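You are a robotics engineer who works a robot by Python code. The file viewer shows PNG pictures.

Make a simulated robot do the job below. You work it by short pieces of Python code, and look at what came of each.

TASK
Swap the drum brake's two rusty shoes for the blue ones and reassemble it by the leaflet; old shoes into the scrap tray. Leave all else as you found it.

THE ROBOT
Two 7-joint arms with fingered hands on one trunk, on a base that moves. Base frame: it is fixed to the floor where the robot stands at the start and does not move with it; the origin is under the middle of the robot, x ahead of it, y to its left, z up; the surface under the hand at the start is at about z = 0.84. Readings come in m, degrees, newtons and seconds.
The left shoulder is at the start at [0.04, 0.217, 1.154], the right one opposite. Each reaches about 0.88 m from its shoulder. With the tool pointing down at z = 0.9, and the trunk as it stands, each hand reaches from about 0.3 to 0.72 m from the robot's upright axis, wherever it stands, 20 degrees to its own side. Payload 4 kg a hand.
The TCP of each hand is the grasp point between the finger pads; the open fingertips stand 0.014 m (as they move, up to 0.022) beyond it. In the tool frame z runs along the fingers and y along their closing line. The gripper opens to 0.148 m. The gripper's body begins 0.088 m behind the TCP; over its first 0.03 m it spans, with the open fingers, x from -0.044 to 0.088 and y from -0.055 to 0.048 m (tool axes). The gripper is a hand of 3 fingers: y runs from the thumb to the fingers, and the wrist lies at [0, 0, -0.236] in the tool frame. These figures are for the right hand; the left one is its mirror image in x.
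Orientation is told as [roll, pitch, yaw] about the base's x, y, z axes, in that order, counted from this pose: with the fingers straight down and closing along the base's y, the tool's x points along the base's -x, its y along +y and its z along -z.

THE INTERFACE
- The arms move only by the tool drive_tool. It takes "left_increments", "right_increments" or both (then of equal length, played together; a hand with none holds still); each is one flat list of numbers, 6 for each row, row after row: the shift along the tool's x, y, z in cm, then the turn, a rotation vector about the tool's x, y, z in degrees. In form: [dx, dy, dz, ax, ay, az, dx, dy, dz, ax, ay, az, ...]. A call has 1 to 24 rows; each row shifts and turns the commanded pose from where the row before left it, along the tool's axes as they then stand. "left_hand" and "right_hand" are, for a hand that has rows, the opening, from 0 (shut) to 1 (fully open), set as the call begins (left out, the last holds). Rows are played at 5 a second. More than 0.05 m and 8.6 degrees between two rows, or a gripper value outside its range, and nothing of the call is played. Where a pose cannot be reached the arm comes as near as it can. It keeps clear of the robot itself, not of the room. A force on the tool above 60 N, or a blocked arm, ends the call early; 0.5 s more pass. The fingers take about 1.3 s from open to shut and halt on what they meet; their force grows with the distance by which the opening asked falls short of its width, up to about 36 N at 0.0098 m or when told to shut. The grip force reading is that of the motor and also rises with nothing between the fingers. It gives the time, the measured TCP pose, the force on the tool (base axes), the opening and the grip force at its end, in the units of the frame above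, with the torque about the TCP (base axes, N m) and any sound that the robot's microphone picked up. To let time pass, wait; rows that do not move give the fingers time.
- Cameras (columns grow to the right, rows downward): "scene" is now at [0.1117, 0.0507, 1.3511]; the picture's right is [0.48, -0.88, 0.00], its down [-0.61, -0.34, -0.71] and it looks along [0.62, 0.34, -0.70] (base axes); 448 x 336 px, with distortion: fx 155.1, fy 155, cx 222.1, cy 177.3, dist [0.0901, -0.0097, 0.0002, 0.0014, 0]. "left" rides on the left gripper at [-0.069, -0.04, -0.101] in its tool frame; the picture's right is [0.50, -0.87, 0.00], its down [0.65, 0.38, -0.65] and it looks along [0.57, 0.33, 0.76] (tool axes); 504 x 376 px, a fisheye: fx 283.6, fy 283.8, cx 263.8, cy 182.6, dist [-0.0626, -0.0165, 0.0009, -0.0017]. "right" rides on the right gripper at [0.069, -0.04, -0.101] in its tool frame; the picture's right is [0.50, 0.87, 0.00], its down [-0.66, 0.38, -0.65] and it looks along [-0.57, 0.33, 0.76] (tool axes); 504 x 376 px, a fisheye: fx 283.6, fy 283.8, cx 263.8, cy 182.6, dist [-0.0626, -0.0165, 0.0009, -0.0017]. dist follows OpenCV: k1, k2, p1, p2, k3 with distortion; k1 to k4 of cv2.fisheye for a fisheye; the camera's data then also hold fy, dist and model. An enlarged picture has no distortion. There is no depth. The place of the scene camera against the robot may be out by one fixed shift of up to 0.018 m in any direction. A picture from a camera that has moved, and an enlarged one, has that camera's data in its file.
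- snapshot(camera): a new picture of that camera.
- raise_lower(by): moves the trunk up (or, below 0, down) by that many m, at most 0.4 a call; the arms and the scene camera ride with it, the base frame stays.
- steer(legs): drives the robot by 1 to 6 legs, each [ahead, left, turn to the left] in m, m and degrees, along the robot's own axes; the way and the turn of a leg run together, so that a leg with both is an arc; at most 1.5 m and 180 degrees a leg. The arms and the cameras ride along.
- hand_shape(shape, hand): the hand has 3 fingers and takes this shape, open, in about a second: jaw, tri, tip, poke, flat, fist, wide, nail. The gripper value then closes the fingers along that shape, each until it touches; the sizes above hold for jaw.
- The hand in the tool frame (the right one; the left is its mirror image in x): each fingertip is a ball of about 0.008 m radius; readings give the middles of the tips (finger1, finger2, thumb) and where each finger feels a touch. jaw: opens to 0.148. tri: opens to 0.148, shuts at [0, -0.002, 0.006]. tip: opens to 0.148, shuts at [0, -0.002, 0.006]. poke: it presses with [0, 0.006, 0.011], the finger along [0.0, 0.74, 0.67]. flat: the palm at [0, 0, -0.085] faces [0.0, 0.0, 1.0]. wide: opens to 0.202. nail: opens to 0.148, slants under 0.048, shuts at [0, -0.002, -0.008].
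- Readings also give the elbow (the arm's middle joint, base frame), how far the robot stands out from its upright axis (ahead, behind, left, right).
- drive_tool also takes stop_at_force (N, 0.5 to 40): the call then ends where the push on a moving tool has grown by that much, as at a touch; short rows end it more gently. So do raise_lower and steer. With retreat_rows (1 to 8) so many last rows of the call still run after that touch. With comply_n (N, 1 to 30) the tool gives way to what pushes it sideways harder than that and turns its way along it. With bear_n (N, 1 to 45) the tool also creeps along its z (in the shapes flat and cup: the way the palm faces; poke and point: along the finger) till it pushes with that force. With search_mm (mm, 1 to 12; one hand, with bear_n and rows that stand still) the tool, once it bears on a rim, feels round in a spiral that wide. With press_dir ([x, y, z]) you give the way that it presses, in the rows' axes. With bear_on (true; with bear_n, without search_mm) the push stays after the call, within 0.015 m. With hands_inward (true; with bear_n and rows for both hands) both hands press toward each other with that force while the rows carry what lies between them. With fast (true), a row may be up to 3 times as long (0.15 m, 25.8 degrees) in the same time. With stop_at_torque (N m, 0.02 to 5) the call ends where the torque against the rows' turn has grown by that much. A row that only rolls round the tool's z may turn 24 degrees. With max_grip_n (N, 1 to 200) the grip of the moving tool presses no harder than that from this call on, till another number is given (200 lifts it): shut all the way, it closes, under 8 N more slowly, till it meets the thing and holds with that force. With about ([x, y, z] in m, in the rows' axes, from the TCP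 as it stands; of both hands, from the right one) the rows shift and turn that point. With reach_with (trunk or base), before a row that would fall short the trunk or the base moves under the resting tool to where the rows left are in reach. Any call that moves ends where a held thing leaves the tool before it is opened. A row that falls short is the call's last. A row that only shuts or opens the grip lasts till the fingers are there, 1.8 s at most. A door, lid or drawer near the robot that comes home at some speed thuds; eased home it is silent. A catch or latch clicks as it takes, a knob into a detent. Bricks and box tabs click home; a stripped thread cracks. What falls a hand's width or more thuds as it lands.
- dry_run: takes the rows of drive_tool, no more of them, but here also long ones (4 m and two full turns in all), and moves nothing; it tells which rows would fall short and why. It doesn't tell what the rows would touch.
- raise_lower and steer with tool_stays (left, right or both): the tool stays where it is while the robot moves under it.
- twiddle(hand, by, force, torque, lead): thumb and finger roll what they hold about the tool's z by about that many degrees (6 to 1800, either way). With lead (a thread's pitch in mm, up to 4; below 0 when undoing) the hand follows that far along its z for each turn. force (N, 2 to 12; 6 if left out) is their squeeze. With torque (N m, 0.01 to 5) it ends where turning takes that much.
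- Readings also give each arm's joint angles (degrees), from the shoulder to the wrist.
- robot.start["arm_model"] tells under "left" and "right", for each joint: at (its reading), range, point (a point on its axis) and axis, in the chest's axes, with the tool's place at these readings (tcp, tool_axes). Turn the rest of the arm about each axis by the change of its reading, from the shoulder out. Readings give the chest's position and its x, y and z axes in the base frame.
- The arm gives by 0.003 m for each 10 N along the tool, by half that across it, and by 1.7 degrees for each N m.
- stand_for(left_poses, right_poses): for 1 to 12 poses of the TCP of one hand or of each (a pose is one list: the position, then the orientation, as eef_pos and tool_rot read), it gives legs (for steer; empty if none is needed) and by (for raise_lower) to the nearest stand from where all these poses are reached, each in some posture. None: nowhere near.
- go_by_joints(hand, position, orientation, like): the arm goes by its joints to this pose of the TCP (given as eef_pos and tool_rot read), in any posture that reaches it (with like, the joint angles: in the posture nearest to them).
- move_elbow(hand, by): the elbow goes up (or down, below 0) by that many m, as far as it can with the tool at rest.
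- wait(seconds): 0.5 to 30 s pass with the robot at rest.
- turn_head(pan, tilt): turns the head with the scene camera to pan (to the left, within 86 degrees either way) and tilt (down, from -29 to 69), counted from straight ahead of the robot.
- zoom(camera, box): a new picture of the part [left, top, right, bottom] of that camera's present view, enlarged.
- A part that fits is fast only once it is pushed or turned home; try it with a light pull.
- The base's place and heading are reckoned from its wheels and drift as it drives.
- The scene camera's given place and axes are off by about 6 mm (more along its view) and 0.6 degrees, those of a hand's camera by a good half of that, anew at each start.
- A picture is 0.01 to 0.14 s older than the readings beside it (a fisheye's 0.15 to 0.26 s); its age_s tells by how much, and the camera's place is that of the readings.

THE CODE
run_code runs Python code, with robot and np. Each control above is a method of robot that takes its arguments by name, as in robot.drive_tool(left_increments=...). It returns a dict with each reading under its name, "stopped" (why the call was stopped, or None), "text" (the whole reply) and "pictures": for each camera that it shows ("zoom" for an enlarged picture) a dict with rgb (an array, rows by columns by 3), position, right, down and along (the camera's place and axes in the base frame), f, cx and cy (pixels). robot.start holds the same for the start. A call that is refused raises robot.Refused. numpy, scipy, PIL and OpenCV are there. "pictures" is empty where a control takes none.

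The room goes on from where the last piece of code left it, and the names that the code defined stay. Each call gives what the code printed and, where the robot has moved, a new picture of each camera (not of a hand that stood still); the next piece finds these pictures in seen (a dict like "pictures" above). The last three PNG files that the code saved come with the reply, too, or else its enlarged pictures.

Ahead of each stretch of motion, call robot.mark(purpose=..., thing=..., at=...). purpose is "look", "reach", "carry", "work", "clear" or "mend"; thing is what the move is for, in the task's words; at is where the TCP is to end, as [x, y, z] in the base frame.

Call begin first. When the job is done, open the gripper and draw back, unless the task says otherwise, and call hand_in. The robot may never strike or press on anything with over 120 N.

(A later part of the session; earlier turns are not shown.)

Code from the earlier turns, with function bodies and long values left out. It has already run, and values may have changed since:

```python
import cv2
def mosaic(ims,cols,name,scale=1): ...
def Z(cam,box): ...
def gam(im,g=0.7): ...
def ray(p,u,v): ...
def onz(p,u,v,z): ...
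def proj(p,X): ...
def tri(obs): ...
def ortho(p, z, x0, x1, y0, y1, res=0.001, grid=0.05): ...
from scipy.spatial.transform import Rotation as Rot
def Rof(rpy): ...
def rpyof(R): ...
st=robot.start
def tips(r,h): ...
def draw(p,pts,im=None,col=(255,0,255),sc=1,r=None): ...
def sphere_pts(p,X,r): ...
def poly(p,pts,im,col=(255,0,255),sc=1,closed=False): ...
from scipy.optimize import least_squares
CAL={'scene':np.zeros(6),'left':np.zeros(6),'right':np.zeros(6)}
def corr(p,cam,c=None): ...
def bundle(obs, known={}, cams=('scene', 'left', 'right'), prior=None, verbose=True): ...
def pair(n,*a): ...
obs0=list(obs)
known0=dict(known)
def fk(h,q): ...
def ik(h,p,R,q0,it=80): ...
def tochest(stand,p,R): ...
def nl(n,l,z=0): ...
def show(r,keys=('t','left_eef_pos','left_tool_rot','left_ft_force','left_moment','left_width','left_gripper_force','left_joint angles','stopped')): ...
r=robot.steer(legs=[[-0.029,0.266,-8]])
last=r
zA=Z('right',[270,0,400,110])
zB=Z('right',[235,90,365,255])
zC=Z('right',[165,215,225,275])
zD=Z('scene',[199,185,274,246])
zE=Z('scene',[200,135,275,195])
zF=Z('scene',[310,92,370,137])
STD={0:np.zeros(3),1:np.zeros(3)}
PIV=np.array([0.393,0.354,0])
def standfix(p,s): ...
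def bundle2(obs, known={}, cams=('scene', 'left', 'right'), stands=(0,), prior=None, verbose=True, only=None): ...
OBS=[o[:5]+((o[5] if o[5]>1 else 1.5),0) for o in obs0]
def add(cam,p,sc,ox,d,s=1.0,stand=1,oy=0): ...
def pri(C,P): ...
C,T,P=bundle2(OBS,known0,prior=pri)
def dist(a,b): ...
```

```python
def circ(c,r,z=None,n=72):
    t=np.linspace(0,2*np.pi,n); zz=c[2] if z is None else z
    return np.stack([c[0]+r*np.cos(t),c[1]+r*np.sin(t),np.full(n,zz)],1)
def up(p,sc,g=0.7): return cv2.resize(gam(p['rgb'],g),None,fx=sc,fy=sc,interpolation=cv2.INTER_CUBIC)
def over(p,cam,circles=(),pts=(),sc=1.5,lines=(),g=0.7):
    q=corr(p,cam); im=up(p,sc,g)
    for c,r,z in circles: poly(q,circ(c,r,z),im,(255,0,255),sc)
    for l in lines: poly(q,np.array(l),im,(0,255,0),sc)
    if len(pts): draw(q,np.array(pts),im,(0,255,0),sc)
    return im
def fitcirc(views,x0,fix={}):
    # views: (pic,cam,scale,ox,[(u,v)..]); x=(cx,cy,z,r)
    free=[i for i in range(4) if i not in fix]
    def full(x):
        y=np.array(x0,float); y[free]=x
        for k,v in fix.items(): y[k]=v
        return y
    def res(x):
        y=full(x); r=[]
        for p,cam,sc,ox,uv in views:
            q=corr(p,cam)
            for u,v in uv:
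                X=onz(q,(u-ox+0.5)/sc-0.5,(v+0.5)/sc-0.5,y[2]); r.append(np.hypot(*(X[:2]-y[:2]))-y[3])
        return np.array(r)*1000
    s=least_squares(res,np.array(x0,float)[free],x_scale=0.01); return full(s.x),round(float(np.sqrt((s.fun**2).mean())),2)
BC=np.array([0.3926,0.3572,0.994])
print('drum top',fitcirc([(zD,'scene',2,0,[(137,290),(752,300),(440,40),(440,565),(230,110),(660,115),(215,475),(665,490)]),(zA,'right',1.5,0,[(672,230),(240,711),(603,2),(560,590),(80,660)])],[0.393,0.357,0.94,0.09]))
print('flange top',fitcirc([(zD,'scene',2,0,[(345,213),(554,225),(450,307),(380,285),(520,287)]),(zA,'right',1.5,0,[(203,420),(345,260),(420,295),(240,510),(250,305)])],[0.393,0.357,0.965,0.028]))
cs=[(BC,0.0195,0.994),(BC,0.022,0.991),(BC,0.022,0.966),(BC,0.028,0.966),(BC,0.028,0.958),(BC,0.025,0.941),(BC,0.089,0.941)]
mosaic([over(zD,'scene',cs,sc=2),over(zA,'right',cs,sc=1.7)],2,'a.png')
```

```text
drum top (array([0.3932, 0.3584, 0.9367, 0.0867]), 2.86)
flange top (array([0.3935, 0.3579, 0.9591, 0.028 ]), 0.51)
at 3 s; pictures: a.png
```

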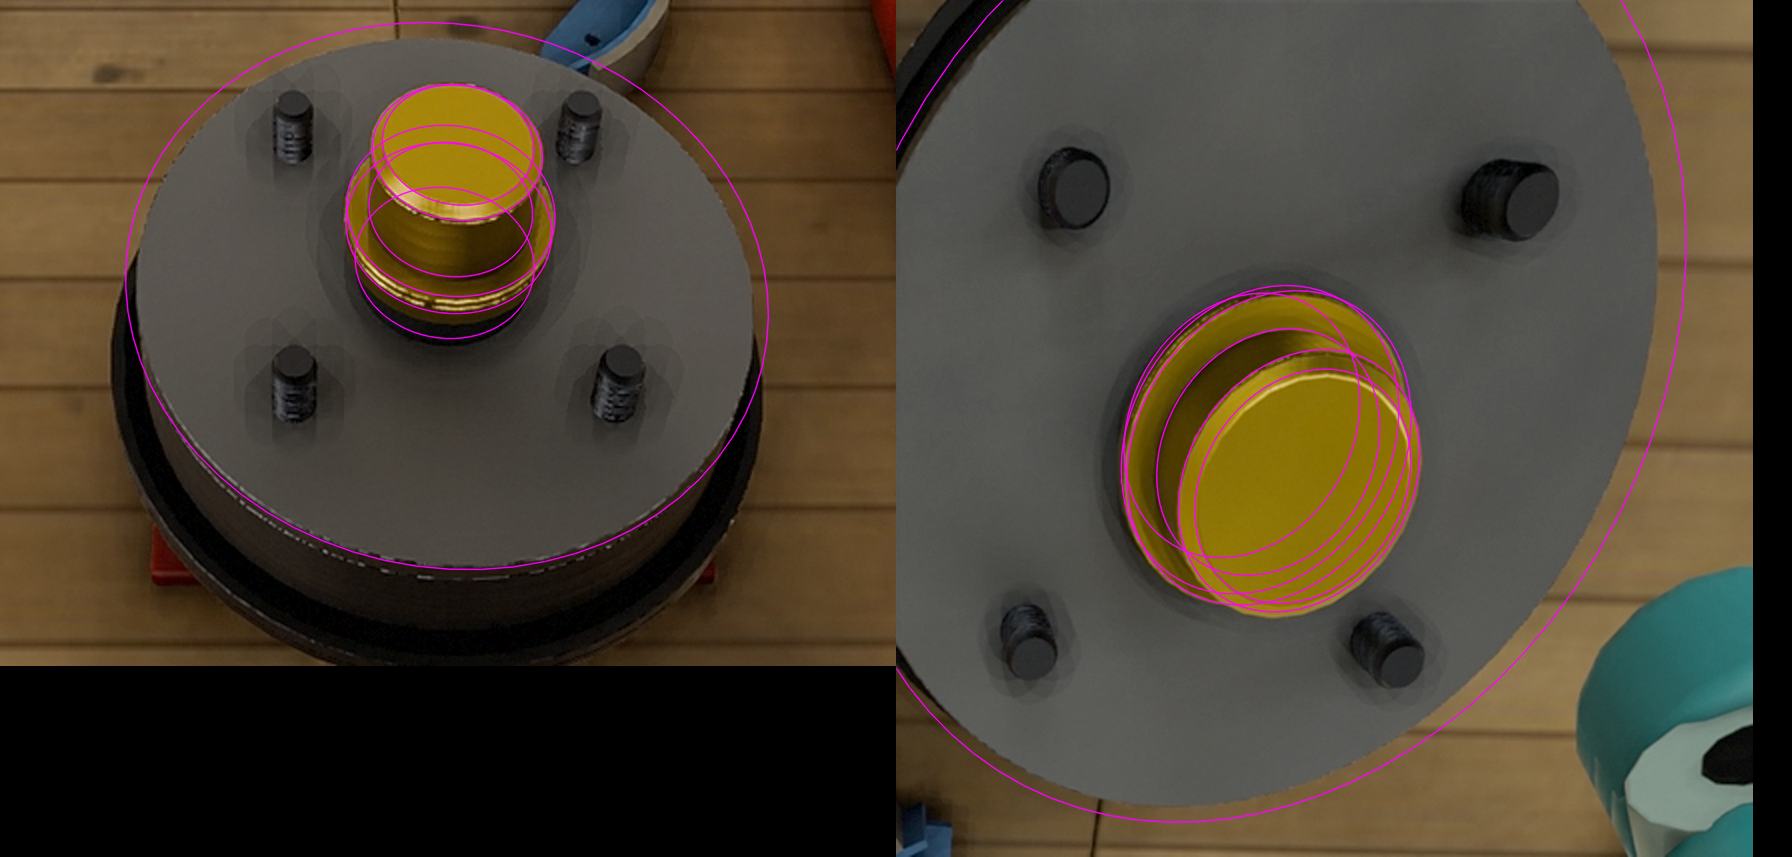

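```python
from scipy.spatial.transform import Slerp
def pose(r,h='left'): return np.array(r[h+'_eef_pos'],float),Rof(r[h+'_tool_rot'])
def Ry(yaw): return Rof([0,0,yaw])
def dense(p0,R0,wps,blend=0.03):
    # wps: list of (p,R); returns a dense path with rounded corners
    P=[np.array(p0,float)]+[np.array(w[0],float) for w in wps]; Rs=[R0]+[w[1] for w in wps]
    ps=[];rv=[]
    seg=[max(np.linalg.norm(P[i+1]-P[i]),Rot.from_matrix(Rs[i].T@Rs[i+1]).magnitude()*0.05/np.radians(8.6)*0.9,1e-6) for i in range(len(wps))]
    s=np.concatenate([[0],np.cumsum(seg)]); sl=Slerp(s,Rot.from_matrix(np.array(Rs)))
    t=np.linspace(0,s[-1],600); P=np.array(P)
    lin=lambda t:np.stack([np.interp(t,s,P[:,k]) for k in range(3)],-1)
    X=lin(t)
    for i in range(1,len(wps)):
        b=min(blend,seg[i-1]*0.49,seg[i]*0.49); m=np.abs(t-s[i])<b; u=((t[m]-s[i]+b)/(2*b))[:,None]
        X[m]=(1-u)**2*lin(s[i]-b)+2*u*(1-u)*P[i]+u**2*lin(s[i]+b)
    return t,X,sl
def plan(p0,R0,wps,step=0.04,blend=0.04,n=None,ease=True):
    t,X,sl=dense(p0,R0,wps,blend); T=t[-1]
    def prof(n):
        w=np.ones(n)
        if ease and n>=4: w[0]=0.55; w[-1]=0.35; w[-2]=0.7
        elif ease and n>=2: w[-1]=0.6
        return np.concatenate([[0],np.cumsum(w)])/w.sum()
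    if n is None:
        n=1
        while np.diff(prof(n)).max()*T>step+1e-9: n+=1
    u=np.clip(prof(n)*T,0,T); Ps=np.stack([np.interp(u,t,X[:,k]) for k in range(3)],1); Rs=sl(u).as_matrix()
    rows=[]
    for i in range(n):
        rows.append(np.concatenate([Rs[i].T@(Ps[i+1]-Ps[i])*100,np.degrees(Rot.from_matrix(Rs[i].T@Rs[i+1]).as_rotvec())]))
    return np.array(rows)
def flat(rows): return [round(float(x),5) for x in np.ravel(rows)]
def lookpose(Cc,target,roll,dt=(-0.42,0.24,0.875)):
    d=np.array(target)-Cc; d/=np.linalg.norm(d); dt=np.array(dt)/np.linalg.norm(dt)
    ut=np.array([0.069,-0.04,0]); ut-=dt*(ut@dt); ut/=np.linalg.norm(ut)
    u=np.array([0,0,1.]); u-=d*(u@d); u/=np.linalg.norm(u); u=Rot.from_rotvec(d*np.radians(roll)).apply(u)
    R=np.stack([d,u,np.cross(d,u)],1)@np.stack([dt,ut,np.cross(dt,ut)],1).T
    return Cc-R@np.array([0.069,-0.04,-0.101]),R
pr,Rr=pose(last,'right'); pl,Rl=pose(last)
Cc=np.array([0.31,0.05,1.11])
for roll in (-120,-90,-60,-30,0,30,60,90,180):
    p,R=lookpose(Cc,[0.393,0.357,0.915],roll); tp=p+np.array(st['right_fingertips'])@R.T
    rows=plan(pr,Rr,[(p,R)],step=0.048)
    d=robot.dry_run(right_increments=flat(rows)) if len(rows)<=24 else {'text':'long'}
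    print(roll,p,'wrist',p-0.236*R[:,2],len(rows),'turn',round(np.degrees(Rot.from_matrix(Rr.T@R).magnitude())),np.round(tp,2).tolist(),np.round(np.hypot(*(tp[:,:2]-BC[:2]).T),3),'\n   ',d['text'][:300])
```

```text
-120 [0.3571 0.1552 1.0528] wrist [ 0.4146 -0.0122  1.2088] 7 turn 49 [[0.29, 0.18, 1.1], [0.43, 0.19, 1.06], [0.34, 0.1, 0.99]] [0.201 0.167 0.259] 
    every row is in reach
right fingertips at the last pose, as now bent (base frame): [[0.293, 0.179, 1.097], [0.429, 0.191, 1.06], [0.345, 0.099, 0.992]]
-90 [0.3585 0.1492 1.0439] wrist [ 0.4227 -0.051   1.1512] 9 turn 66 [[0.33, 0.18, 1.11], [0.43, 0.17, 1.02], [0.31, 0.11, 0.99]] [0.186 0.194 0.259] 
    every row is in reach
right fingertips at the last pose, as now bent (base frame): [[0.327, 0.18, 1.113], [0.435, 0.165, 1.021], [0.308, 0.109, 0.992]]
-60 [0.3545 0.1446 1.035 ] wrist [ 0.3958 -0.0802  1.0937] 12 turn 89 [[0.36, 0.17, 1.11], [0.42, 0.15, 0.98], [0.28, 0.13, 1.01]] [0.187 0.21  0.254] 
    every row is in reach
right fingertips at the last pose, as now bent (base frame): [[0.364, 0.169, 1.112], [0.418, 0.145, 0.983], [0.279, 0.126, 1.007]]
-30 [0.3462 0.1426 1.0283] wrist [ 0.3411 -0.0922  1.0516] 14 turn 115 [[0.39, 0.15, 1.09], [0.38, 0.14, 0.95], [0.26, 0.15, 1.03]] [0.203 0.217 0.242] 
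    every row is in reach
right fingertips at the last pose, as now bent (base frame): [[0.393, 0.151, 1.096], [0.381, 0.138, 0.955], [0.265, 0.148, 1.035]]
0 [0.3357 0.1438 1.0258] wrist [ 0.2734 -0.0835  1.0364] 17 turn 143 [[0.41, 0.13, 1.07], [0.34, 0.15, 0.94], [0.27, 0.17, 1.07]] [0.225 0.218 0.224] 
    every row is in reach
right fingertips at the last pose, as now bent (base frame): [[0.406, 0.129, 1.067], [0.336, 0.143, 0.944], [0.269, 0.167, 1.067]]
30 [0.3259 0.1479 1.028 ] wrist [ 0.2108 -0.0567  1.052 ] 20 turn 170 [[0.4, 0.11, 1.03], [0.29, 0.16, 0.95], [0.29, 0.18, 1.09]] [0.244 0.216 0.202] 
    right hand would fall short: row 20 (row 20: joint 4 at its end (1 is at the shoulder); short by 0.005 m and 4.0 degrees; the last pose is in reach with the trunk moved by 0.05 m; with reach_with the robot looks for a place from which the rows are in reach)
right fingertips at the last pose, as now 
60 [0.3194 0.1538 1.0344] wrist [ 0.17   -0.0188  1.0943] 20 turn 162 [[0.38, 0.1, 1.01], [0.27, 0.19, 0.98], [0.33, 0.18, 1.11]] [0.255 0.209 0.187] 
    right hand would fall short: row 11, 12, 13, 14, 15, 16, 17, 18, 19, 20 (row 11: joint 4 at its end (1 is at the shoulder); short by 0.012 m and 7.0 degrees; the last pose is in reach with the trunk moved by 0.15 m; with reach_with the robot looks for a place from which the rows are in reach)
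right 
90 [0.318  0.1598 1.0433] wrist [0.1619 0.02   1.152 ] 17 turn 135 [[0.34, 0.1, 0.99], [0.26, 0.22, 1.02], [0.36, 0.17, 1.11]] [0.26  0.193 0.186] 
    right hand would fall short: row 10, 11, 12, 13, 14, 15, 16, 17 (row 10: joint 4 at its end (1 is at the shoulder); short by 0.004 m and 2.0 degrees; the last pose is in reach with the trunk moved by -0.25 m; with reach_with the robot looks for a place from which the rows are in reach)
right fingert
180 [0.3408 0.1652 1.0615] wrist [0.3112 0.0526 1.2668] 8 turn 60 [[0.26, 0.15, 1.04], [0.36, 0.24, 1.1], [0.4, 0.12, 1.04]] [0.242 0.124 0.242] 
    every row is in reach
right fingertips at the last pose, as now bent (base frame): [[0.264, 0.149, 1.037], [0.36, 0.234, 1.097], [0.401, 0.112, 1.037]]
at 3 s; pictures: scene
```

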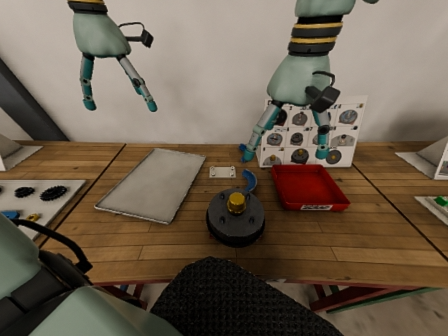

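```python
pR,RR=lookpose(Cc,[0.393,0.357,0.915],-45)
rowsR=plan(pr,Rr,[(pR,RR)],n=14)
rowsL=plan(pl,Rl,[([0.395,0.375,1.09],Ry(10)),([BC[0],BC[1],1.03],Ry(10))],n=14,blend=0.05)
print(np.linalg.norm(rowsL[:,:3],axis=1).max(),np.linalg.norm(rowsR[:,3:],axis=1).max())
d=robot.dry_run(left_increments=flat(rowsL),right_increments=flat(rowsR)); print(d['text'])
if 'every row is in reach' in d['text'] and np.linalg.norm(rowsR[:,3:],axis=1).max()<8.6:
    robot.mark(purpose='reach',thing='dust cap',at=[0.3926,0.3572,0.984])
    r=robot.drive_tool(left_increments=flat(rowsL),right_increments=flat(rowsR),left_hand=0.47); last=r
    print(r['text']); print(pR,rpyof(RR))
```

```text
3.198990961536317 8.109804030153505
every row is in reach
left fingertips at the last pose, as now bent (base frame): [[0.453, 0.408, 1.027], [0.313, 0.384, 1.027], [0.404, 0.275, 1.027]]
right fingertips at the last pose, as now bent (base frame): [[0.38, 0.161, 1.106], [0.401, 0.14, 0.967], [0.269, 0.137, 1.02]]
t: 6.8
left_eef_pos: [0.3895, 0.3542, 1.0326]
left_tool_rot: [0.1, -0.1, 9.7]
left_ft_force: [-0.6, -1.0, 0.1]
left_moment: [-0.01, -0.04, 0.01]
left_width: 0.0682
left_gripper_force: 0.0
left_shape: jaw
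left_fingertips: [[-0.0371, 0.0211, 0.0067], [0.0365, 0.0201, 0.0065], [-0.0001, -0.0421, 0.0061]]
left_joint angles: [-50.5, 146.5, 63.2, 123.4, -88.3, 84.7, -19.1]
left_elbow: [0.3374, 0.6196, 1.3455]
right_eef_pos: [0.35, 0.1414, 1.0324]
right_tool_rot: [39.7, 77.9, -45.1]
right_ft_force: [1.2, -0.4, 0.8]
right_moment: [0.0, 0.0, 0.02]
right_width: 0.1479
right_gripper_force: 0.2
right_shape: jaw
right_fingertips: [[0.0706, 0.041, 0.0059], [-0.0714, 0.0404, 0.0064], [0.0001, -0.0817, 0.006]]
right_joint angles: [59.2, 57.5, -64.5, 115.8, -48.1, 59.4, 171.6]
right_elbow: [0.1558, -0.2692, 1.0517]
left joints allow a turn about the tool's z of: [150.0, -190.0]
right joints allow a turn about the tool's z of: [60.0, -360.0]
trunk travel left (down, up): [-0.325, 0.181]
robot x, y, heading: [-0.0082, 0.2657, -7.9]
stands out: [0.489, 0.276, 0.469, 0.586]
chest position: [-0.0064, 0.2675, 1.1542]
chest axes: [[0.9905, -0.1374, -0.0038], [0.1374, 0.9905, 0.0005], [0.0037, -0.0011, 1.0]]
head pan, tilt: [29.0, 44.4]
[0.3508 0.1432 1.0312] [ 38.5701  77.9105 -45.7902]
at 7 s; pictures: scene, right, left
```

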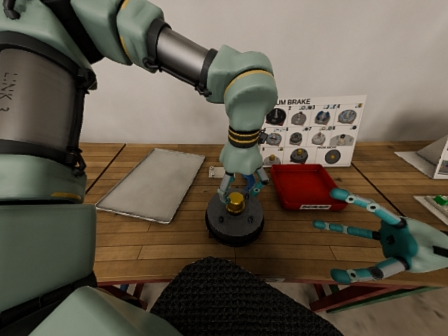

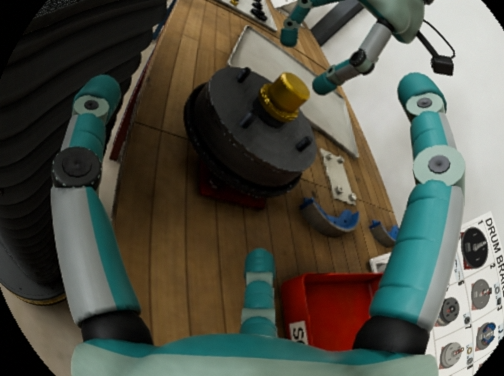

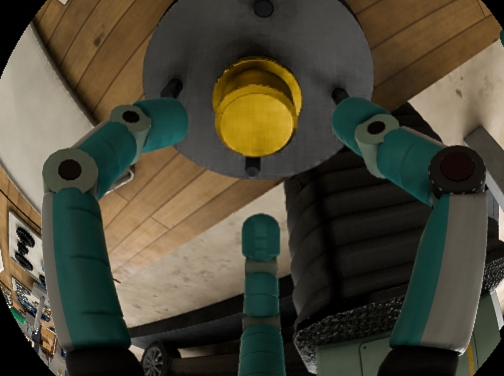

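```python
zL1=Z('left',[150,0,370,185]); zR1=Z('right',[180,55,330,205]); zR2=Z('right',[295,140,405,250])
mosaic([up(zL1,2)],1,'a.png'); mosaic([up(zR1,1.8),up(zR2,1.8)],2,'b.png')
print(zL1['position'],zL1['age_s'])
for nm in ['cap','stud0','stud1','stud2','stud3']: print(nm,proj(corr(zL1,'left'),P[nm])[0]*2+0.5,proj(corr(zR1,'right'),P[nm])[0]*1.8+0.4)
for nm in ['p00','p01','p02','p03','p04','p05','p06','p07']: print(nm,proj(corr(zR2,'right'),P[nm])[0]*1.8+0.4+[907,0])
```

```text
[0.4635 0.3266 1.133 ] 0.165
cap [491.5022 716.5018] [715.6133 215.564 ]
stud0 [478.228  871.4507] [434.6029 123.8353]
stud1 [810.1041 636.7991] [476.6775 391.5046]
stud2 [161.1198 595.7505] [704.6807 285.4476]
stud3 [508.7686 216.7448] [775.6436 537.309 ]
p00 [1257.0549  175.6026]
p01 [1350.0135  446.4951]
p02 [1169.8749  147.9607]
p03 [1248.455   393.0572]
p04 [1098.3654  106.6579]
p05 [1203.6293  458.4915]
p06 [1286.9614  629.6455]
p07 [1209.6239  640.9725]
at 7 s; pictures: a.png, b.png
```

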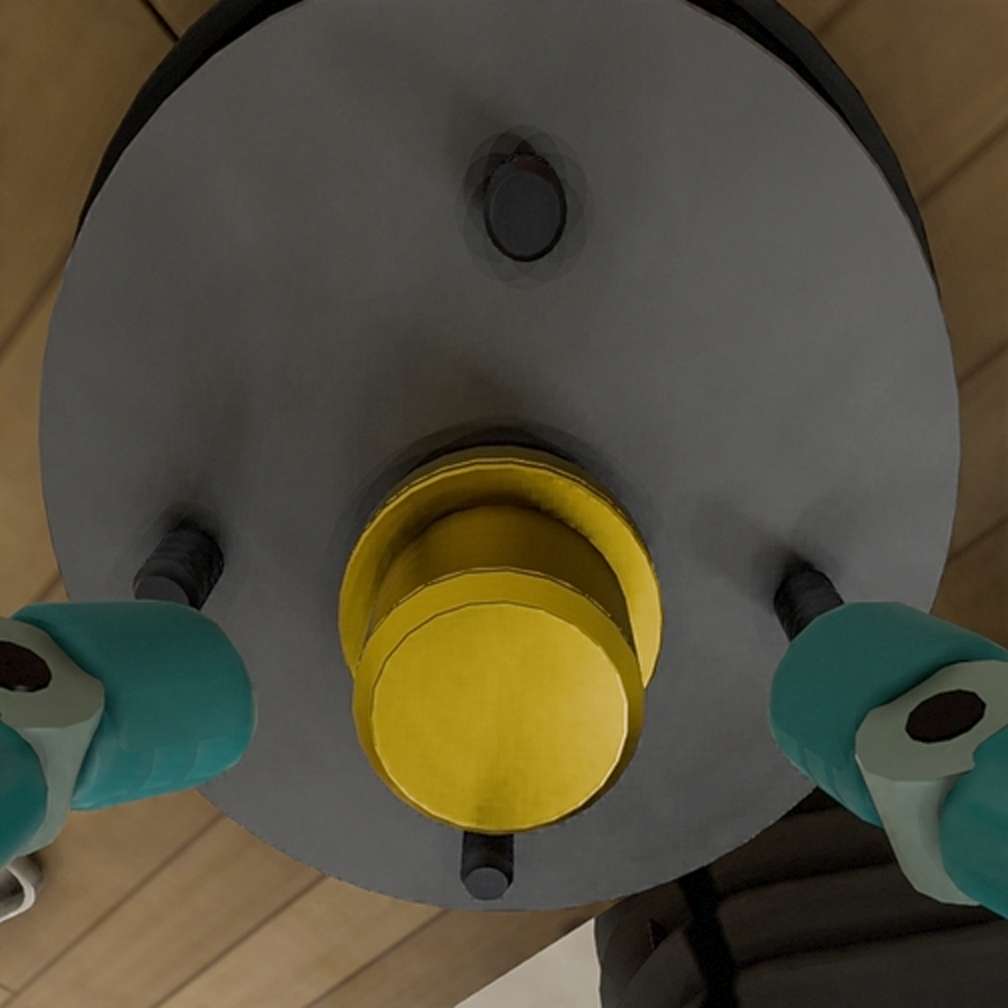

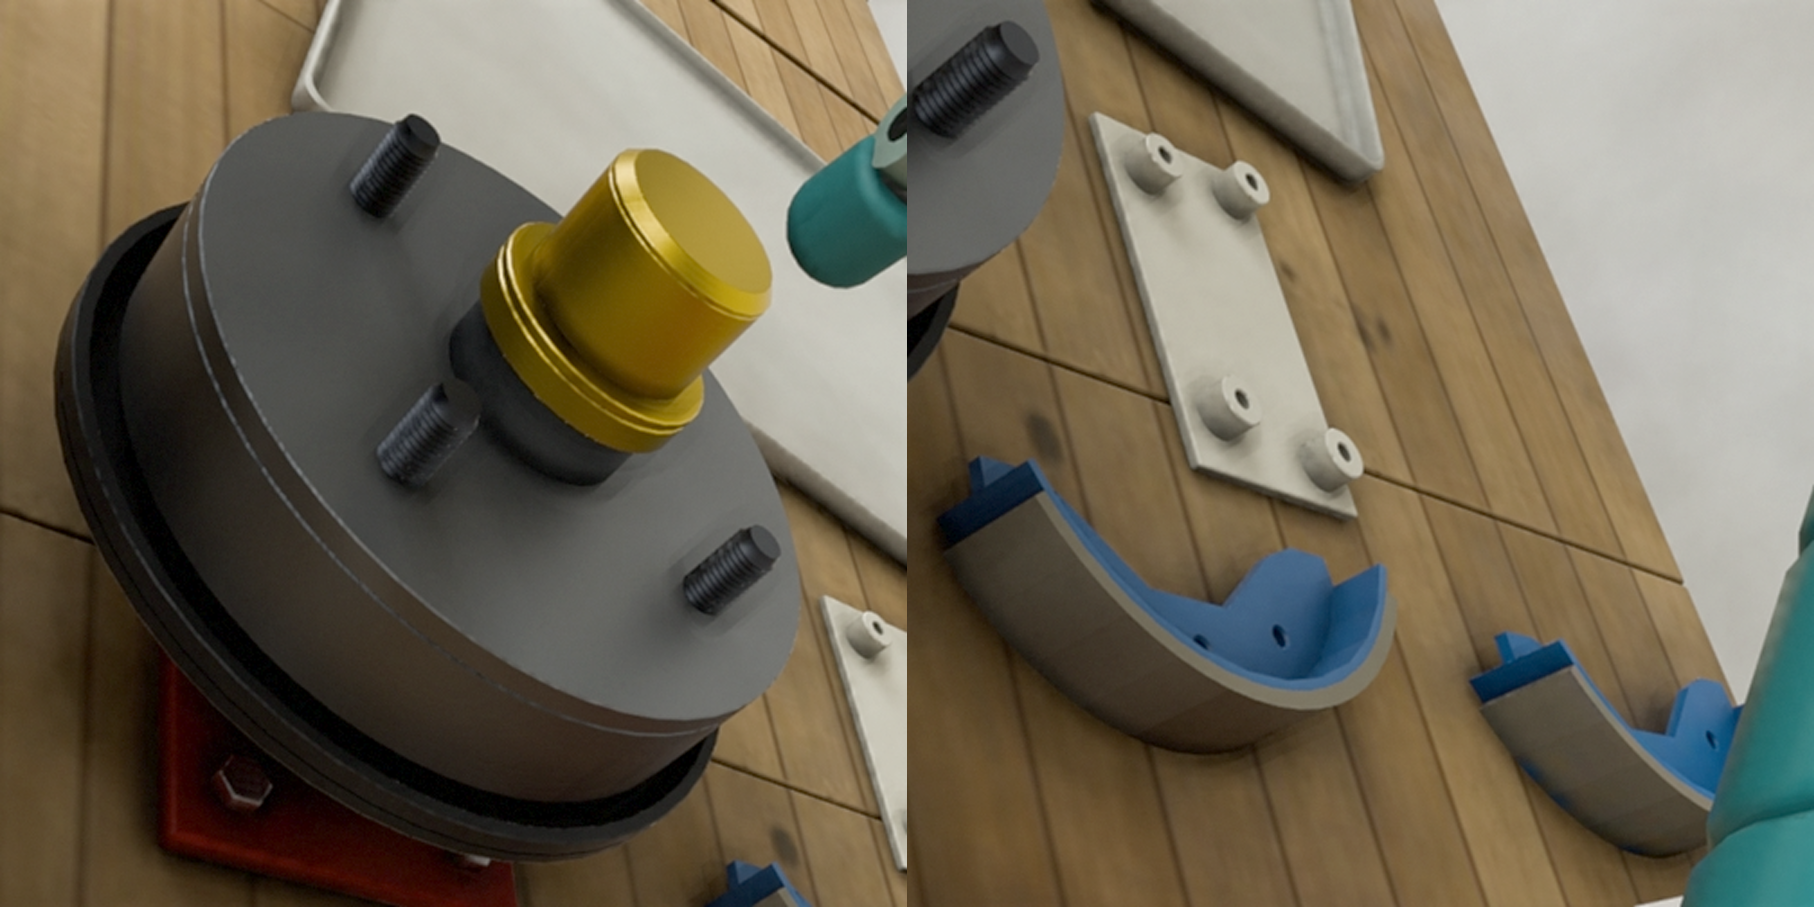

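```python
add('left',zL1,2,0,{'cap':(500,723),'stud0':(487,882),'stud3':(525,213)},1.5)
add('right',zR1,1.8,0,{'cap':(701,218),'stud0':(421,133),'stud1':(461,399),'stud3':(764,543),'p02':(878,627)},1.2)
add('right',zR2,1.8,907,{'p00':(1251,183),'p01':(1344,452),'p02':(1165,154),'p03':(1242,398),'p04':(1092,114),'p05':(1196,463),'p06':(1279,634),'p07':(1201,644),'p08':(1712,740),'stud3':(1019,41)},1.2)
C,T,P=bundle2(OBS,known0,prior=pri); CAL.update(C); STD.update(T)
print(np.mean([P['stud%d'%i] for i in range(4)],0))
```

```text
scene [ 4.83 -4.86  7.02] [-0.18  0.59  0.41] sd [1.  1.  1.1]
left [-2.   -2.01  7.69] [-0.32  0.49  0.65] sd [1.  1.2 1. ]
right [ 3.17 -0.46 -1.79] [ 0.08 -0.21  0.12] sd [0.6 0.8 1.2]
stand 0 [-0.0511  2.5076] -0.06309634517322239
cap [0.3907 0.358  0.993 ] sd [0.8 0.7 0.8]
edge [0.2527 0.3074 0.8379] sd [1.1 1.2 1.6]
h13 [0.562  0.3453 0.8549] sd [1.2 0.8 1.2]
h23 [0.773  0.413  0.8549] sd [2.1 1.2 1.2]
p00 [0.6334 0.5439 0.8536] sd [1.4 1.3 1.1]
p01 [0.6678 0.4522 0.8536] sd [1.5 1.1 1.2]
p02 [0.5941 0.523  0.8537] sd [1.3 1.2 1.1]
p03 [0.6245 0.4427 0.8536] sd [1.3 1.  1.1]
p04 [0.575  0.5357 0.8422] sd [1.3 1.4 1.4]
p05 [0.6179 0.4204 0.8429] sd [1.4 1.  1.4]
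p06 [0.6334 0.3658 0.8549] sd [1.3 0.8 1.1]
p07 [0.6046 0.3455 0.8549] sd [1.2 0.8 1.1]
p08 [0.8391 0.4461 0.8549] sd [2.1 1.1 1.2]
p09 [0.8075 0.4169 0.8549] sd [2.1 1.1 1.2]
p10 [0.8769 0.5414 0.8384] sd [2.7 1.7 1.7]
stud0 [0.3367 0.3832 0.9566] sd [0.8 0.7 0.7]
stud1 [0.3665 0.304  0.9566] sd [0.8 0.7 0.8]
stud2 [0.4158 0.4127 0.9567] sd [0.8 0.7 0.8]
stud3 [0.4459 0.3334 0.9566] sd [0.8 0.7 0.7]
rms 0.86 worst [('edge', 'left', 3.8), ('edge', 'right', 2.5), ('right0', 'scene', 1.9), ('stud0', 'left', 1.8), ('left0', 'scene', 1.7), ('stud1', 'left', 1.6)]
[0.3912 0.3583 0.9567]
at 7 s; pictures: none, as the robot has not moved
```

```python
def drv(rows,g=None,quiet=False,**kw):
    global last
    a=dict(left_increments=flat(rows)); 
    if g is not None: a['left_hand']=float(g)
    r=robot.drive_tool(**a,**kw); last=r
    if not quiet: show(r)
    return r
def go(wps,g=None,step=0.04,blend=0.04,n=None,tail=0,check=True,**kw):
    p0,Rr0=pose(last); rows=plan(p0,Rr0,wps,step,blend,n)
    if tail: rows=np.vstack([rows,np.zeros((tail,6))])
    if check:
        d=robot.dry_run(left_increments=flat(rows))['text']
        if 'every row is in reach' not in d: print(d); raise RuntimeError('out of reach')
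    r=drv(rows,g,**kw); p,R=pose(r)
    print('  rows',len(rows),'err mm',np.round((p-wps[-1][0])*1000,1),'deg',np.round(np.degrees(Rot.from_matrix(R@wps[-1][1].T).as_rotvec()),2)); return r
def rel(d,n=1,R=None):
    R=pose(last)[1] if R is None else R
    return np.tile(np.concatenate([R.T@np.array(d,float)*100/n,[0,0,0]]),(n,1))
Z1=np.zeros((1,6))
def W(mm): return (mm+1.3)/148
BC=np.array([0.3912,0.3582,0.993])
go([([BC[0],BC[1],0.983],Ry(10))],step=0.025)
r=drv(Z1,g=0,max_grip_n=25); print(r['left_fingertips'])
```

```text
{'t': 7.9, 'eef_pos': [0.3923, 0.3592, 0.9827], 'tool_rot': [0.2, -0.2, 10.2], 'ft_force': [-0.2, -0.1, -0.2], 'moment': [0.01, 0.01, 0.0], 'width': 0.0682, 'gripper_force': 0.1, 'joint angles': [-55.3, 146.5, 59.3, 126.0, -93.7, 78.5, -13.3], 'stopped': None}
  | left joints allow a turn about the tool's z of: [150.0, -180.0]
  rows 3 err mm [ 1.1  1.  -0.3] deg [ 0.23 -0.16  0.2 ]
{'t': 10.3, 'eef_pos': [0.3923, 0.359, 0.9822], 'tool_rot': [0.2, -0.1, 10.2], 'ft_force': [0.7, 0.0, 0.4], 'moment': [-0.03, -0.01, -0.02], 'width': 0.0425, 'gripper_force': 25.4, 'joint angles': [-55.3, 146.6, 59.3, 126.0, -93.7, 78.5, -13.2], 'stopped': None}
  | left_mean force: [0.22, -0.33, -0.01] / left_touch: [[-0.0171, 0.0103, 0.0047], [0.0189, 0.0106, 0.0053], [-0.0004, -0.0248, 0.0053]] / left joints allow a turn about the tool's z of: [150.0, -180.0]
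[[-0.0208, 0.0116, 0.0055], [0.0231, 0.0138, 0.0049], [-0.001, -0.0298, 0.0046]]
at 10 s; pictures: scene, left
```

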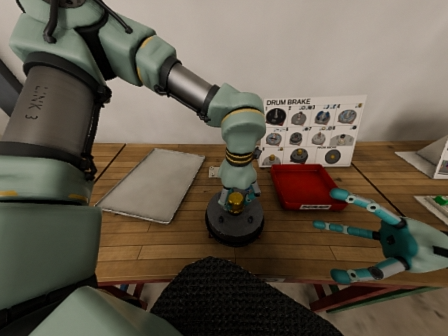

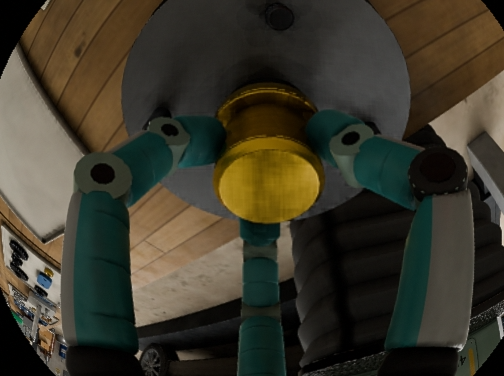

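```python
def c3(T):
    T=np.array(T,float)[:,:2]; A=2*(T[1:]-T[0]); b=(T[1:]**2).sum(1)-(T[0]**2).sum(); c=np.linalg.solve(A,b); return c,np.linalg.norm(T[0]-c)
def held(r=None):
    r=r or last; p,R=pose(r); out=None
    for k in ('left_fingertips','left_touch'):
        try:
            T=np.array(r[k],float); c,rad=c3(T); X=p+R@np.array([c[0],c[1],T[:,2].mean()]); print('  ',k,'centre tool',np.round(c*1000,1),'r',round(rad*1000,1),'base',X); out=X
        except Exception as e: print('  ',k,r.get(k))
    return out
held(); LOG={'cap_grasp':last}
robot.mark(purpose='work',thing='dust cap',at=[0.392,0.359,1.035])
r=drv(np.vstack([rel([0,0,0.012],4)]))
held()
```

```text
left_fingertips centre tool [ 1.9 -3. ] r 27.0 base [0.3909 0.3558 0.9772]
   left_touch centre tool [ 1.  -2.6] r 22.2 base [0.3918 0.3563 0.9771]
{'t': 11.9, 'eef_pos': [0.3932, 0.3598, 0.9959], 'tool_rot': [0.2, -0.2, 10.2], 'ft_force': [0.2, 0.2, -0.8], 'moment': [-0.01, -0.01, 0.0], 'width': 0.0423, 'gripper_force': 25.3, 'joint angles': [-54.4, 146.1, 60.8, 125.5, -92.6, 80.7, -14.8], 'stopped': None}
  | left_touch: [[-0.0175, 0.0101, 0.0057], [0.0188, 0.01, 0.0055], [0.0004, -0.026, 0.0054]] / left joints allow a turn about the tool's z of: [150.0, -190.0] / heard: pop
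   left_fingertips centre tool [ 1.9 -3. ] r 27.0 base [0.3918 0.3566 0.9909]
   left_touch centre tool [ 0.6 -3.4] r 22.6 base [0.3932 0.3564 0.9904]
at 12 s; pictures: scene, left
```

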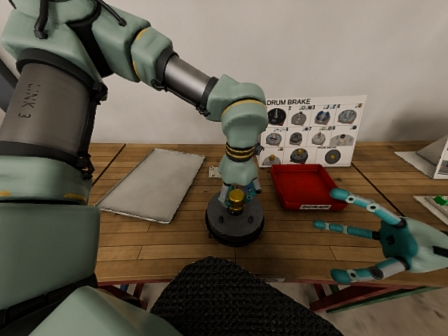

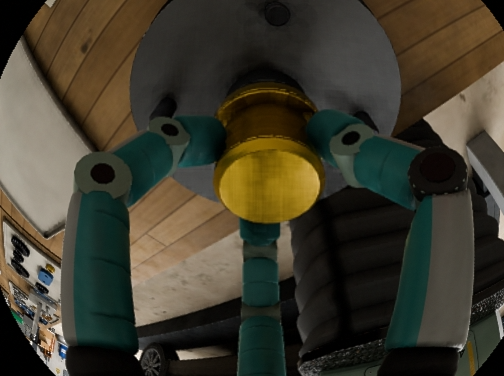

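```python
robot.mark(purpose='carry',thing='dust cap',at=[0.348,0.83,0.871])
p,R=pose(last)
go([([p[0]-0.001,p[1]-0.001,1.05],Ry(10)),([0.348,0.80,0.99],Ry(10)),([0.348,0.83,0.885],Ry(10))],step=0.045,blend=0.018)
r=drv(rel([0,0,-0.024],8),stop_at_force=3)
```

```text
{'t': 16.1, 'eef_pos': [0.3455, 0.8294, 0.8835], 'tool_rot': [-0.2, 0.1, 9.9], 'ft_force': [0.3, -0.3, 0.4], 'moment': [0.0, -0.02, -0.01], 'width': 0.0422, 'gripper_force': 24.5, 'joint angles': [-42.2, 73.1, 51.1, 102.8, -143.8, 124.3, -116.1], 'stopped': None}
  | left_touch: [[-0.0167, 0.0102, 0.0054], [0.0186, 0.0104, 0.0054], [-0.0002, -0.0263, 0.005]] / left joints allow a turn about the tool's z of: [60.0, -300.0]
  rows 15 err mm [-2.5 -0.6 -1.5] deg [-0.21  0.06 -0.1 ]
{'t': 17.6, 'eef_pos': [0.3473, 0.8299, 0.8743], 'tool_rot': [-0.2, 0.2, 9.9], 'ft_force': [-0.3, -0.2, 0.3], 'moment': [-0.02, 0.0, 0.01], 'width': 0.0423, 'gripper_force': 24.8, 'joint angles': [-41.5, 72.9, 49.2, 102.4, -143.2, 122.5, -115.2], 'stopped': "stopped in row 5 (left hand): the force on the tool changed by as much as was asked; the commanded pose now lies on the row's line, as far along as the tool got"}
  | left_touch: [[-0.0174, 0.0107, 0.0051], [0.0188, 0.0101, 0.0051], [0.0001, -0.0255, 0.0048]] / left joints allow a turn about the tool's z of: [60.0, -300.0] / stopped in row 5 (left hand): the force on the tool changed by as much as was asked; the commanded pose now lies on the row's line, as far along as the tool got
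at 18 s; pictures: scene, left
```

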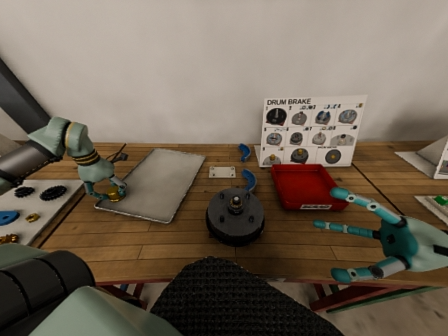

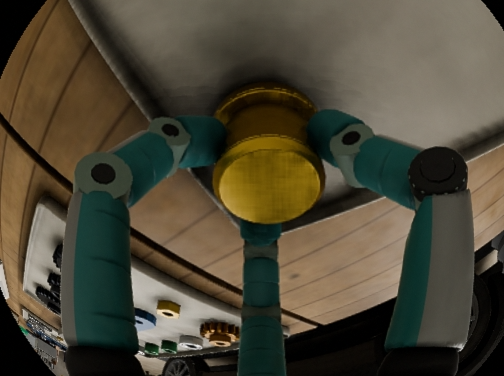

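```python
LOG['cap_place']=last
z1=Z('scene',[80,170,155,226]); z2=Z('scene',[199,178,274,234]); z3=Z('right',[235,65,319,149])
mosaic([up(z1,2),up(z2,2)],2,'a.png'); mosaic([up(z3,2,0.6)],1,'b.png')
```

```text
at 18 s; pictures: a.png, b.png
```

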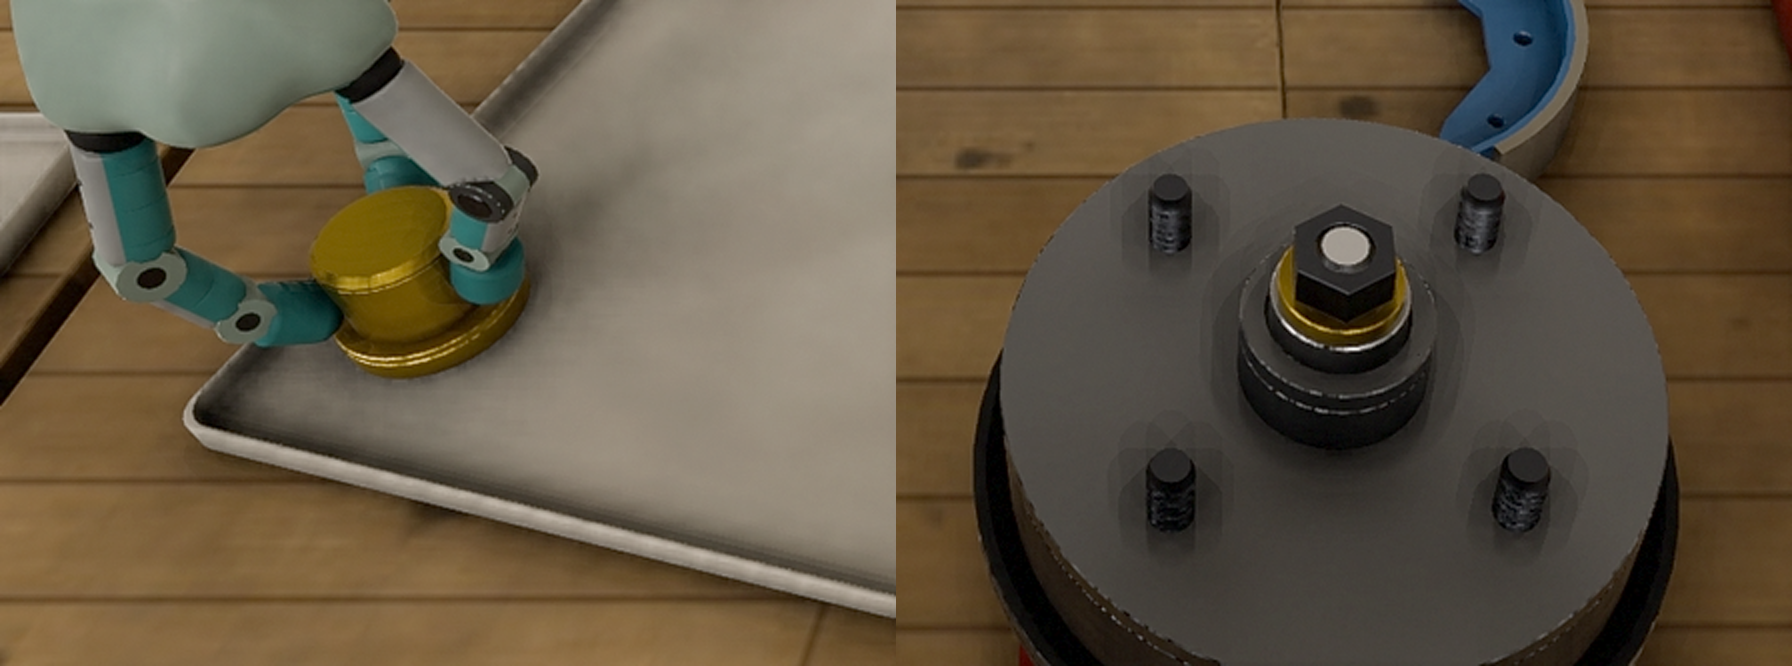

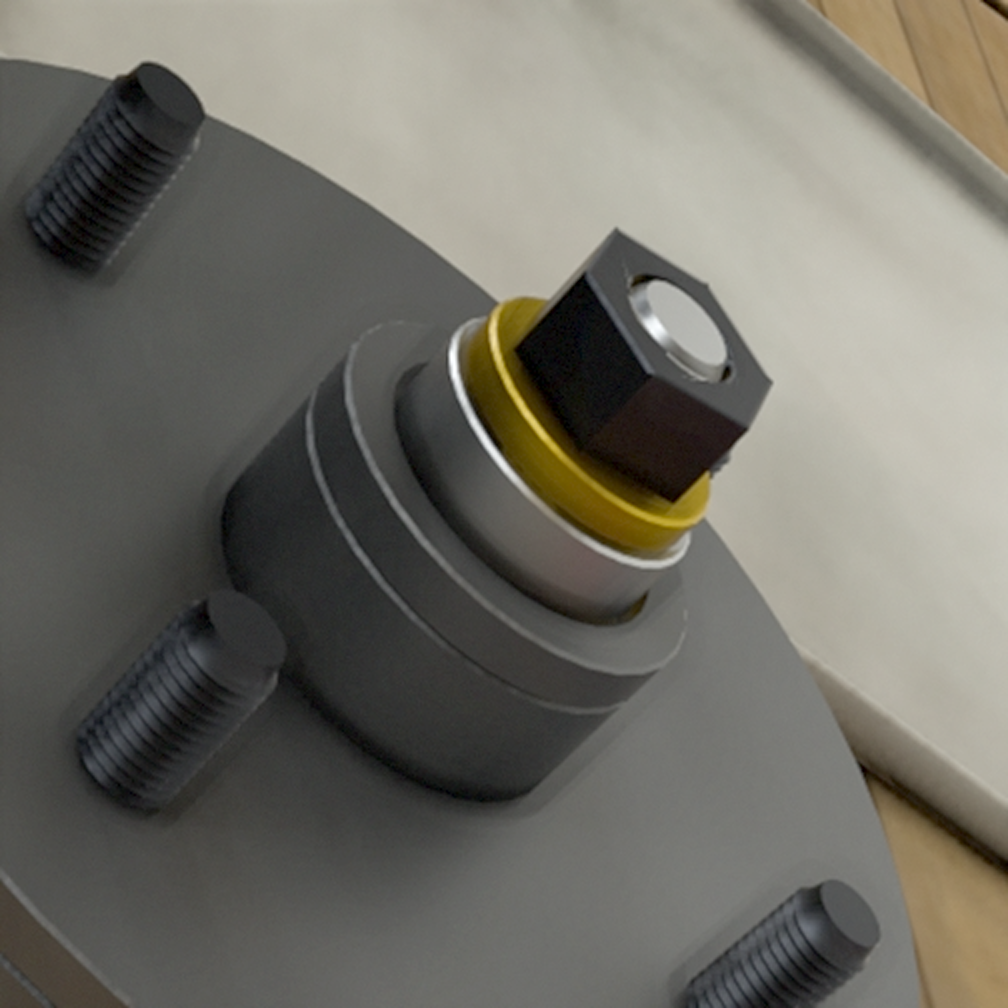

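```python
add('scene',z2,2,896,{'spin':(1345,245),'nut20':(1342,205),'nut320':(1393,224),'nut260':(1396,271),'nut200':(1347,293),'nut140':(1296,273),'nut80':(1295,226),'stud0':(1171,465),'stud1':(1527,465),'stud2':(1171,187),'stud3':(1484,187),'p07':(1522,38),'h13':(1496,121)})
add('right',z3,2,0,{'spin':(685,322),'nut140':(617,229),'nut80':(706,284),'nut20':(773,383),'nut320':(747,430),'nut260':(650,373),'nut200':(585,273),'stud0':(169,94),'stud1':(246,631),'stud3':(848,914)},2)
C,T,P=bundle2(OBS,known0,prior=pri,only=['spin','nut','stud','cap']); CAL.update(C); STD.update(T)
BC=P['spin'].copy()
def zat(p,cam,sc,ox,uv,xy):
    o,d=ray(corr(p,cam),(uv[0]-ox+0.5)/sc-0.5,(uv[1]+0.5)/sc-0.5); t=((np.array(xy[:2])-o[:2])@d[:2])/(d[:2]@d[:2]); return o+t*d
print('nut bottom',zat(z3,'right',2,0,(580,446),P['nut260']),zat(z3,'right',2,0,(517,351),P['nut200']))
fx={0:BC[0],1:BC[1]}
print('washer top',fitcirc([(z3,'right',2,0,[(497,308),(497,360),(540,432),(600,492),(660,522),(700,515)])],[0,0,0.97,0.016],fx))
print('bearing top',fitcirc([(z3,'right',2,0,[(465,325),(452,365),(490,450),(560,522),(640,562),(685,550)])],[0,0,0.965,0.018],fx))
print('bearing at hub',fitcirc([(z3,'right',2,0,[(410,368),(396,420),(440,510),(520,590),(600,624),(640,612)])],[0,0,0.955,0.018],fx))
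print('hub top',fitcirc([(z3,'right',2,0,[(380,325),(347,385),(385,480),(470,582),(570,655),(650,672),(684,630)])],[0,0,0.955,0.025],fx))
print('hub step',fitcirc([(z3,'right',2,0,[(310,410),(340,520),(420,620),(520,695),(600,712)])],[0,0,0.95,0.025],fx))
print('hub foot',fitcirc([(z3,'right',2,0,[(222,520),(240,590),(340,725),(430,785),(500,799)])],[0,0,0.94,0.025],fx))
```

```text
scene [ 4.34 -3.9   6.79] [-0.12  0.63  0.44] sd [1.  0.9 1.1]
left [-1.71 -1.81  8.09] [-0.25  0.44  0.62] sd [0.9 1.2 1. ]
right [ 2.99 -1.53 -1.71] [ 0.01 -0.2   0.19] sd [0.6 0.7 1.2]
stand 0 [-0.233   2.3466] -0.023722430907160315
cap [0.3903 0.3579 0.9931] sd [0.8 0.6 0.7]
nut140 [0.3812 0.3673 0.983 ] sd [0.8 0.8 0.8]
nut20 [0.4046 0.3628 0.9833] sd [0.8 0.8 0.8]
nut200 [0.3792 0.354  0.9829] sd [0.8 0.8 0.8]
nut260 [0.3892 0.3447 0.9832] sd [0.8 0.8 0.8]
nut320 [0.4025 0.3492 0.9834] sd [0.8 0.8 0.8]
nut80 [0.3939 0.3717 0.9833] sd [0.8 0.8 0.8]
spin [0.3918 0.3584 0.9841] sd [0.8 0.8 0.8]
stud0 [0.3364 0.3831 0.956 ] sd [0.8 0.7 0.7]
stud1 [0.3663 0.3038 0.9558] sd [0.7 0.6 0.7]
stud2 [0.4156 0.4126 0.9561] sd [0.8 0.7 0.7]
stud3 [0.4456 0.3334 0.9561] sd [0.7 0.6 0.7]
rms 1.1 worst [('edge', 'left', 4.0), ('stud3', 'right', 3.8), ('stud1', 'right', 3.7), ('stud3', 'right', 3.5), ('stud0', 'right', 2.9), ('edge', 'right', 2.6)]
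nut bottom [0.3891 0.3448 0.9719] [0.3793 0.354  0.9713]
washer top (array([0.3918, 0.3584, 0.9704, 0.0158]), 0.16)
bearing top (array([0.3918, 0.3584, 0.9654, 0.0173]), 0.16)
bearing at hub (array([0.3918, 0.3584, 0.957 , 0.0187]), 0.09)
hub top (array([0.3918, 0.3584, 0.9568, 0.0248]), 0.38)
hub step (array([0.3918, 0.3584, 0.9498, 0.0253]), 0.19)
hub foot (array([0.3918, 0.3584, 0.9334, 0.0253]), 0.15)
at 18 s; pictures: none, as the robot has not moved
```

```python
print(zR1['position'],zR1['along'],z3['position'],z3['along'])
robot.mark(purpose='clear',thing='dust cap',at=[0.347,0.83,0.93])
drv(Z1,g=W(64),quiet=True)
robot.mark(purpose='reach',thing='spindle nut',at=[BC[0],BC[1],0.986])
p,R=pose(last)
go([([p[0],p[1],0.94],Ry(10)),([0.39,0.43,1.035],Ry(20)),([BC[0],BC[1],1.025],Ry(20))],step=0.045,blend=0.03)
r=robot.hand_shape(shape='nail',hand='left'); last=r; show(r); print(r['left_fingertips'])
```

```text
[0.31   0.0485 1.1105] [ 0.3456  0.6931 -0.6325] [0.3104 0.049  1.1096] [ 0.3438  0.6936 -0.633 ]
{'t': 23.0, 'eef_pos': [0.3926, 0.3567, 1.0245], 'tool_rot': [0.2, -0.1, 20.1], 'ft_force': [0.8, -0.7, 0.0], 'moment': [0.0, -0.01, 0.0], 'width': 0.0661, 'gripper_force': 0.1, 'joint angles': [-55.1, 144.6, 67.9, 123.7, -93.0, 89.3, -8.6], 'stopped': None}
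  | left joints allow a turn about the tool's z of: [160.0, -180.0]
  rows 14 err mm [ 0.8 -1.7 -0.5] deg [ 0.22 -0.03  0.1 ]
{'t': 23.9, 'eef_pos': [0.3927, 0.3568, 1.0247], 'tool_rot': [0.2, -0.1, 20.2], 'ft_force': [0.0, -0.2, -0.8], 'moment': [0.01, 0.01, -0.01], 'width': 0.1388, 'gripper_force': 0.0, 'joint angles': [-55.1, 144.6, 67.9, 123.7, -93.0, 89.3, -8.6], 'stopped': None}
[[-0.0703, 0.0406, 0.0061], [0.0701, 0.0399, 0.0057], [-0.0009, -0.0824, 0.0055]]
at 24 s; pictures: scene, left
```

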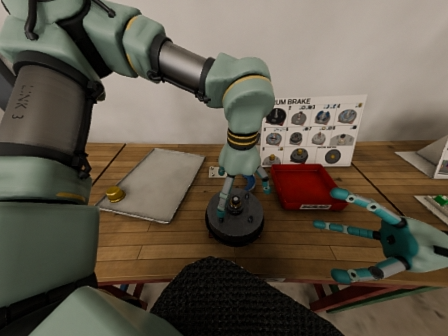

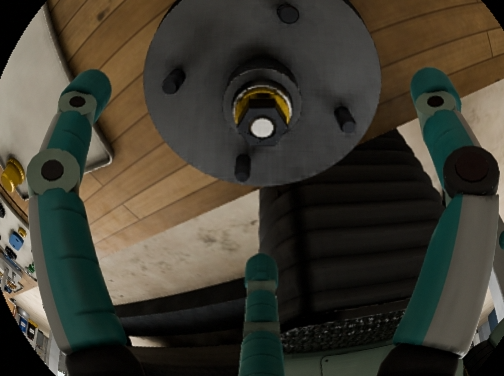

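```python
zL2=Z('left',[155,0,365,190]); LOG['hover_nut']=last
mosaic([over(zL2,'left',pts=[P[k] for k in P if k.startswith(('nut','stud','spin'))],sc=2)],1,'a.png')
go([([BC[0],BC[1],1.003],Ry(20))],g=W(36),n=6); print(last['left_fingertips'])
z4=Z('right',[235,45,325,135]); z5=Z('left',[190,70,340,220])
mosaic([up(z4,1.7),up(z5,1.7)],2,'b.png')
```

```text
{'t': 25.8, 'eef_pos': [0.3898, 0.3593, 1.0035], 'tool_rot': [0.2, -0.1, 20.1], 'ft_force': [-0.7, 0.0, 0.1], 'moment': [0.01, 0.03, 0.03], 'width': 0.0505, 'gripper_force': 2.7, 'joint angles': [-57.1, 144.6, 66.4, 125.2, -95.2, 86.7, -6.0], 'stopped': None}
  | left joints allow a turn about the tool's z of: [160.0, -180.0]
  rows 6 err mm [-2.   0.9  0.5] deg [ 0.22 -0.03  0.1 ]
[[-0.0234, 0.0137, -0.0084], [0.0257, 0.0149, -0.0074], [0.0, -0.033, -0.0055]]
at 26 s; pictures: scene, left, a.png, b.png
```

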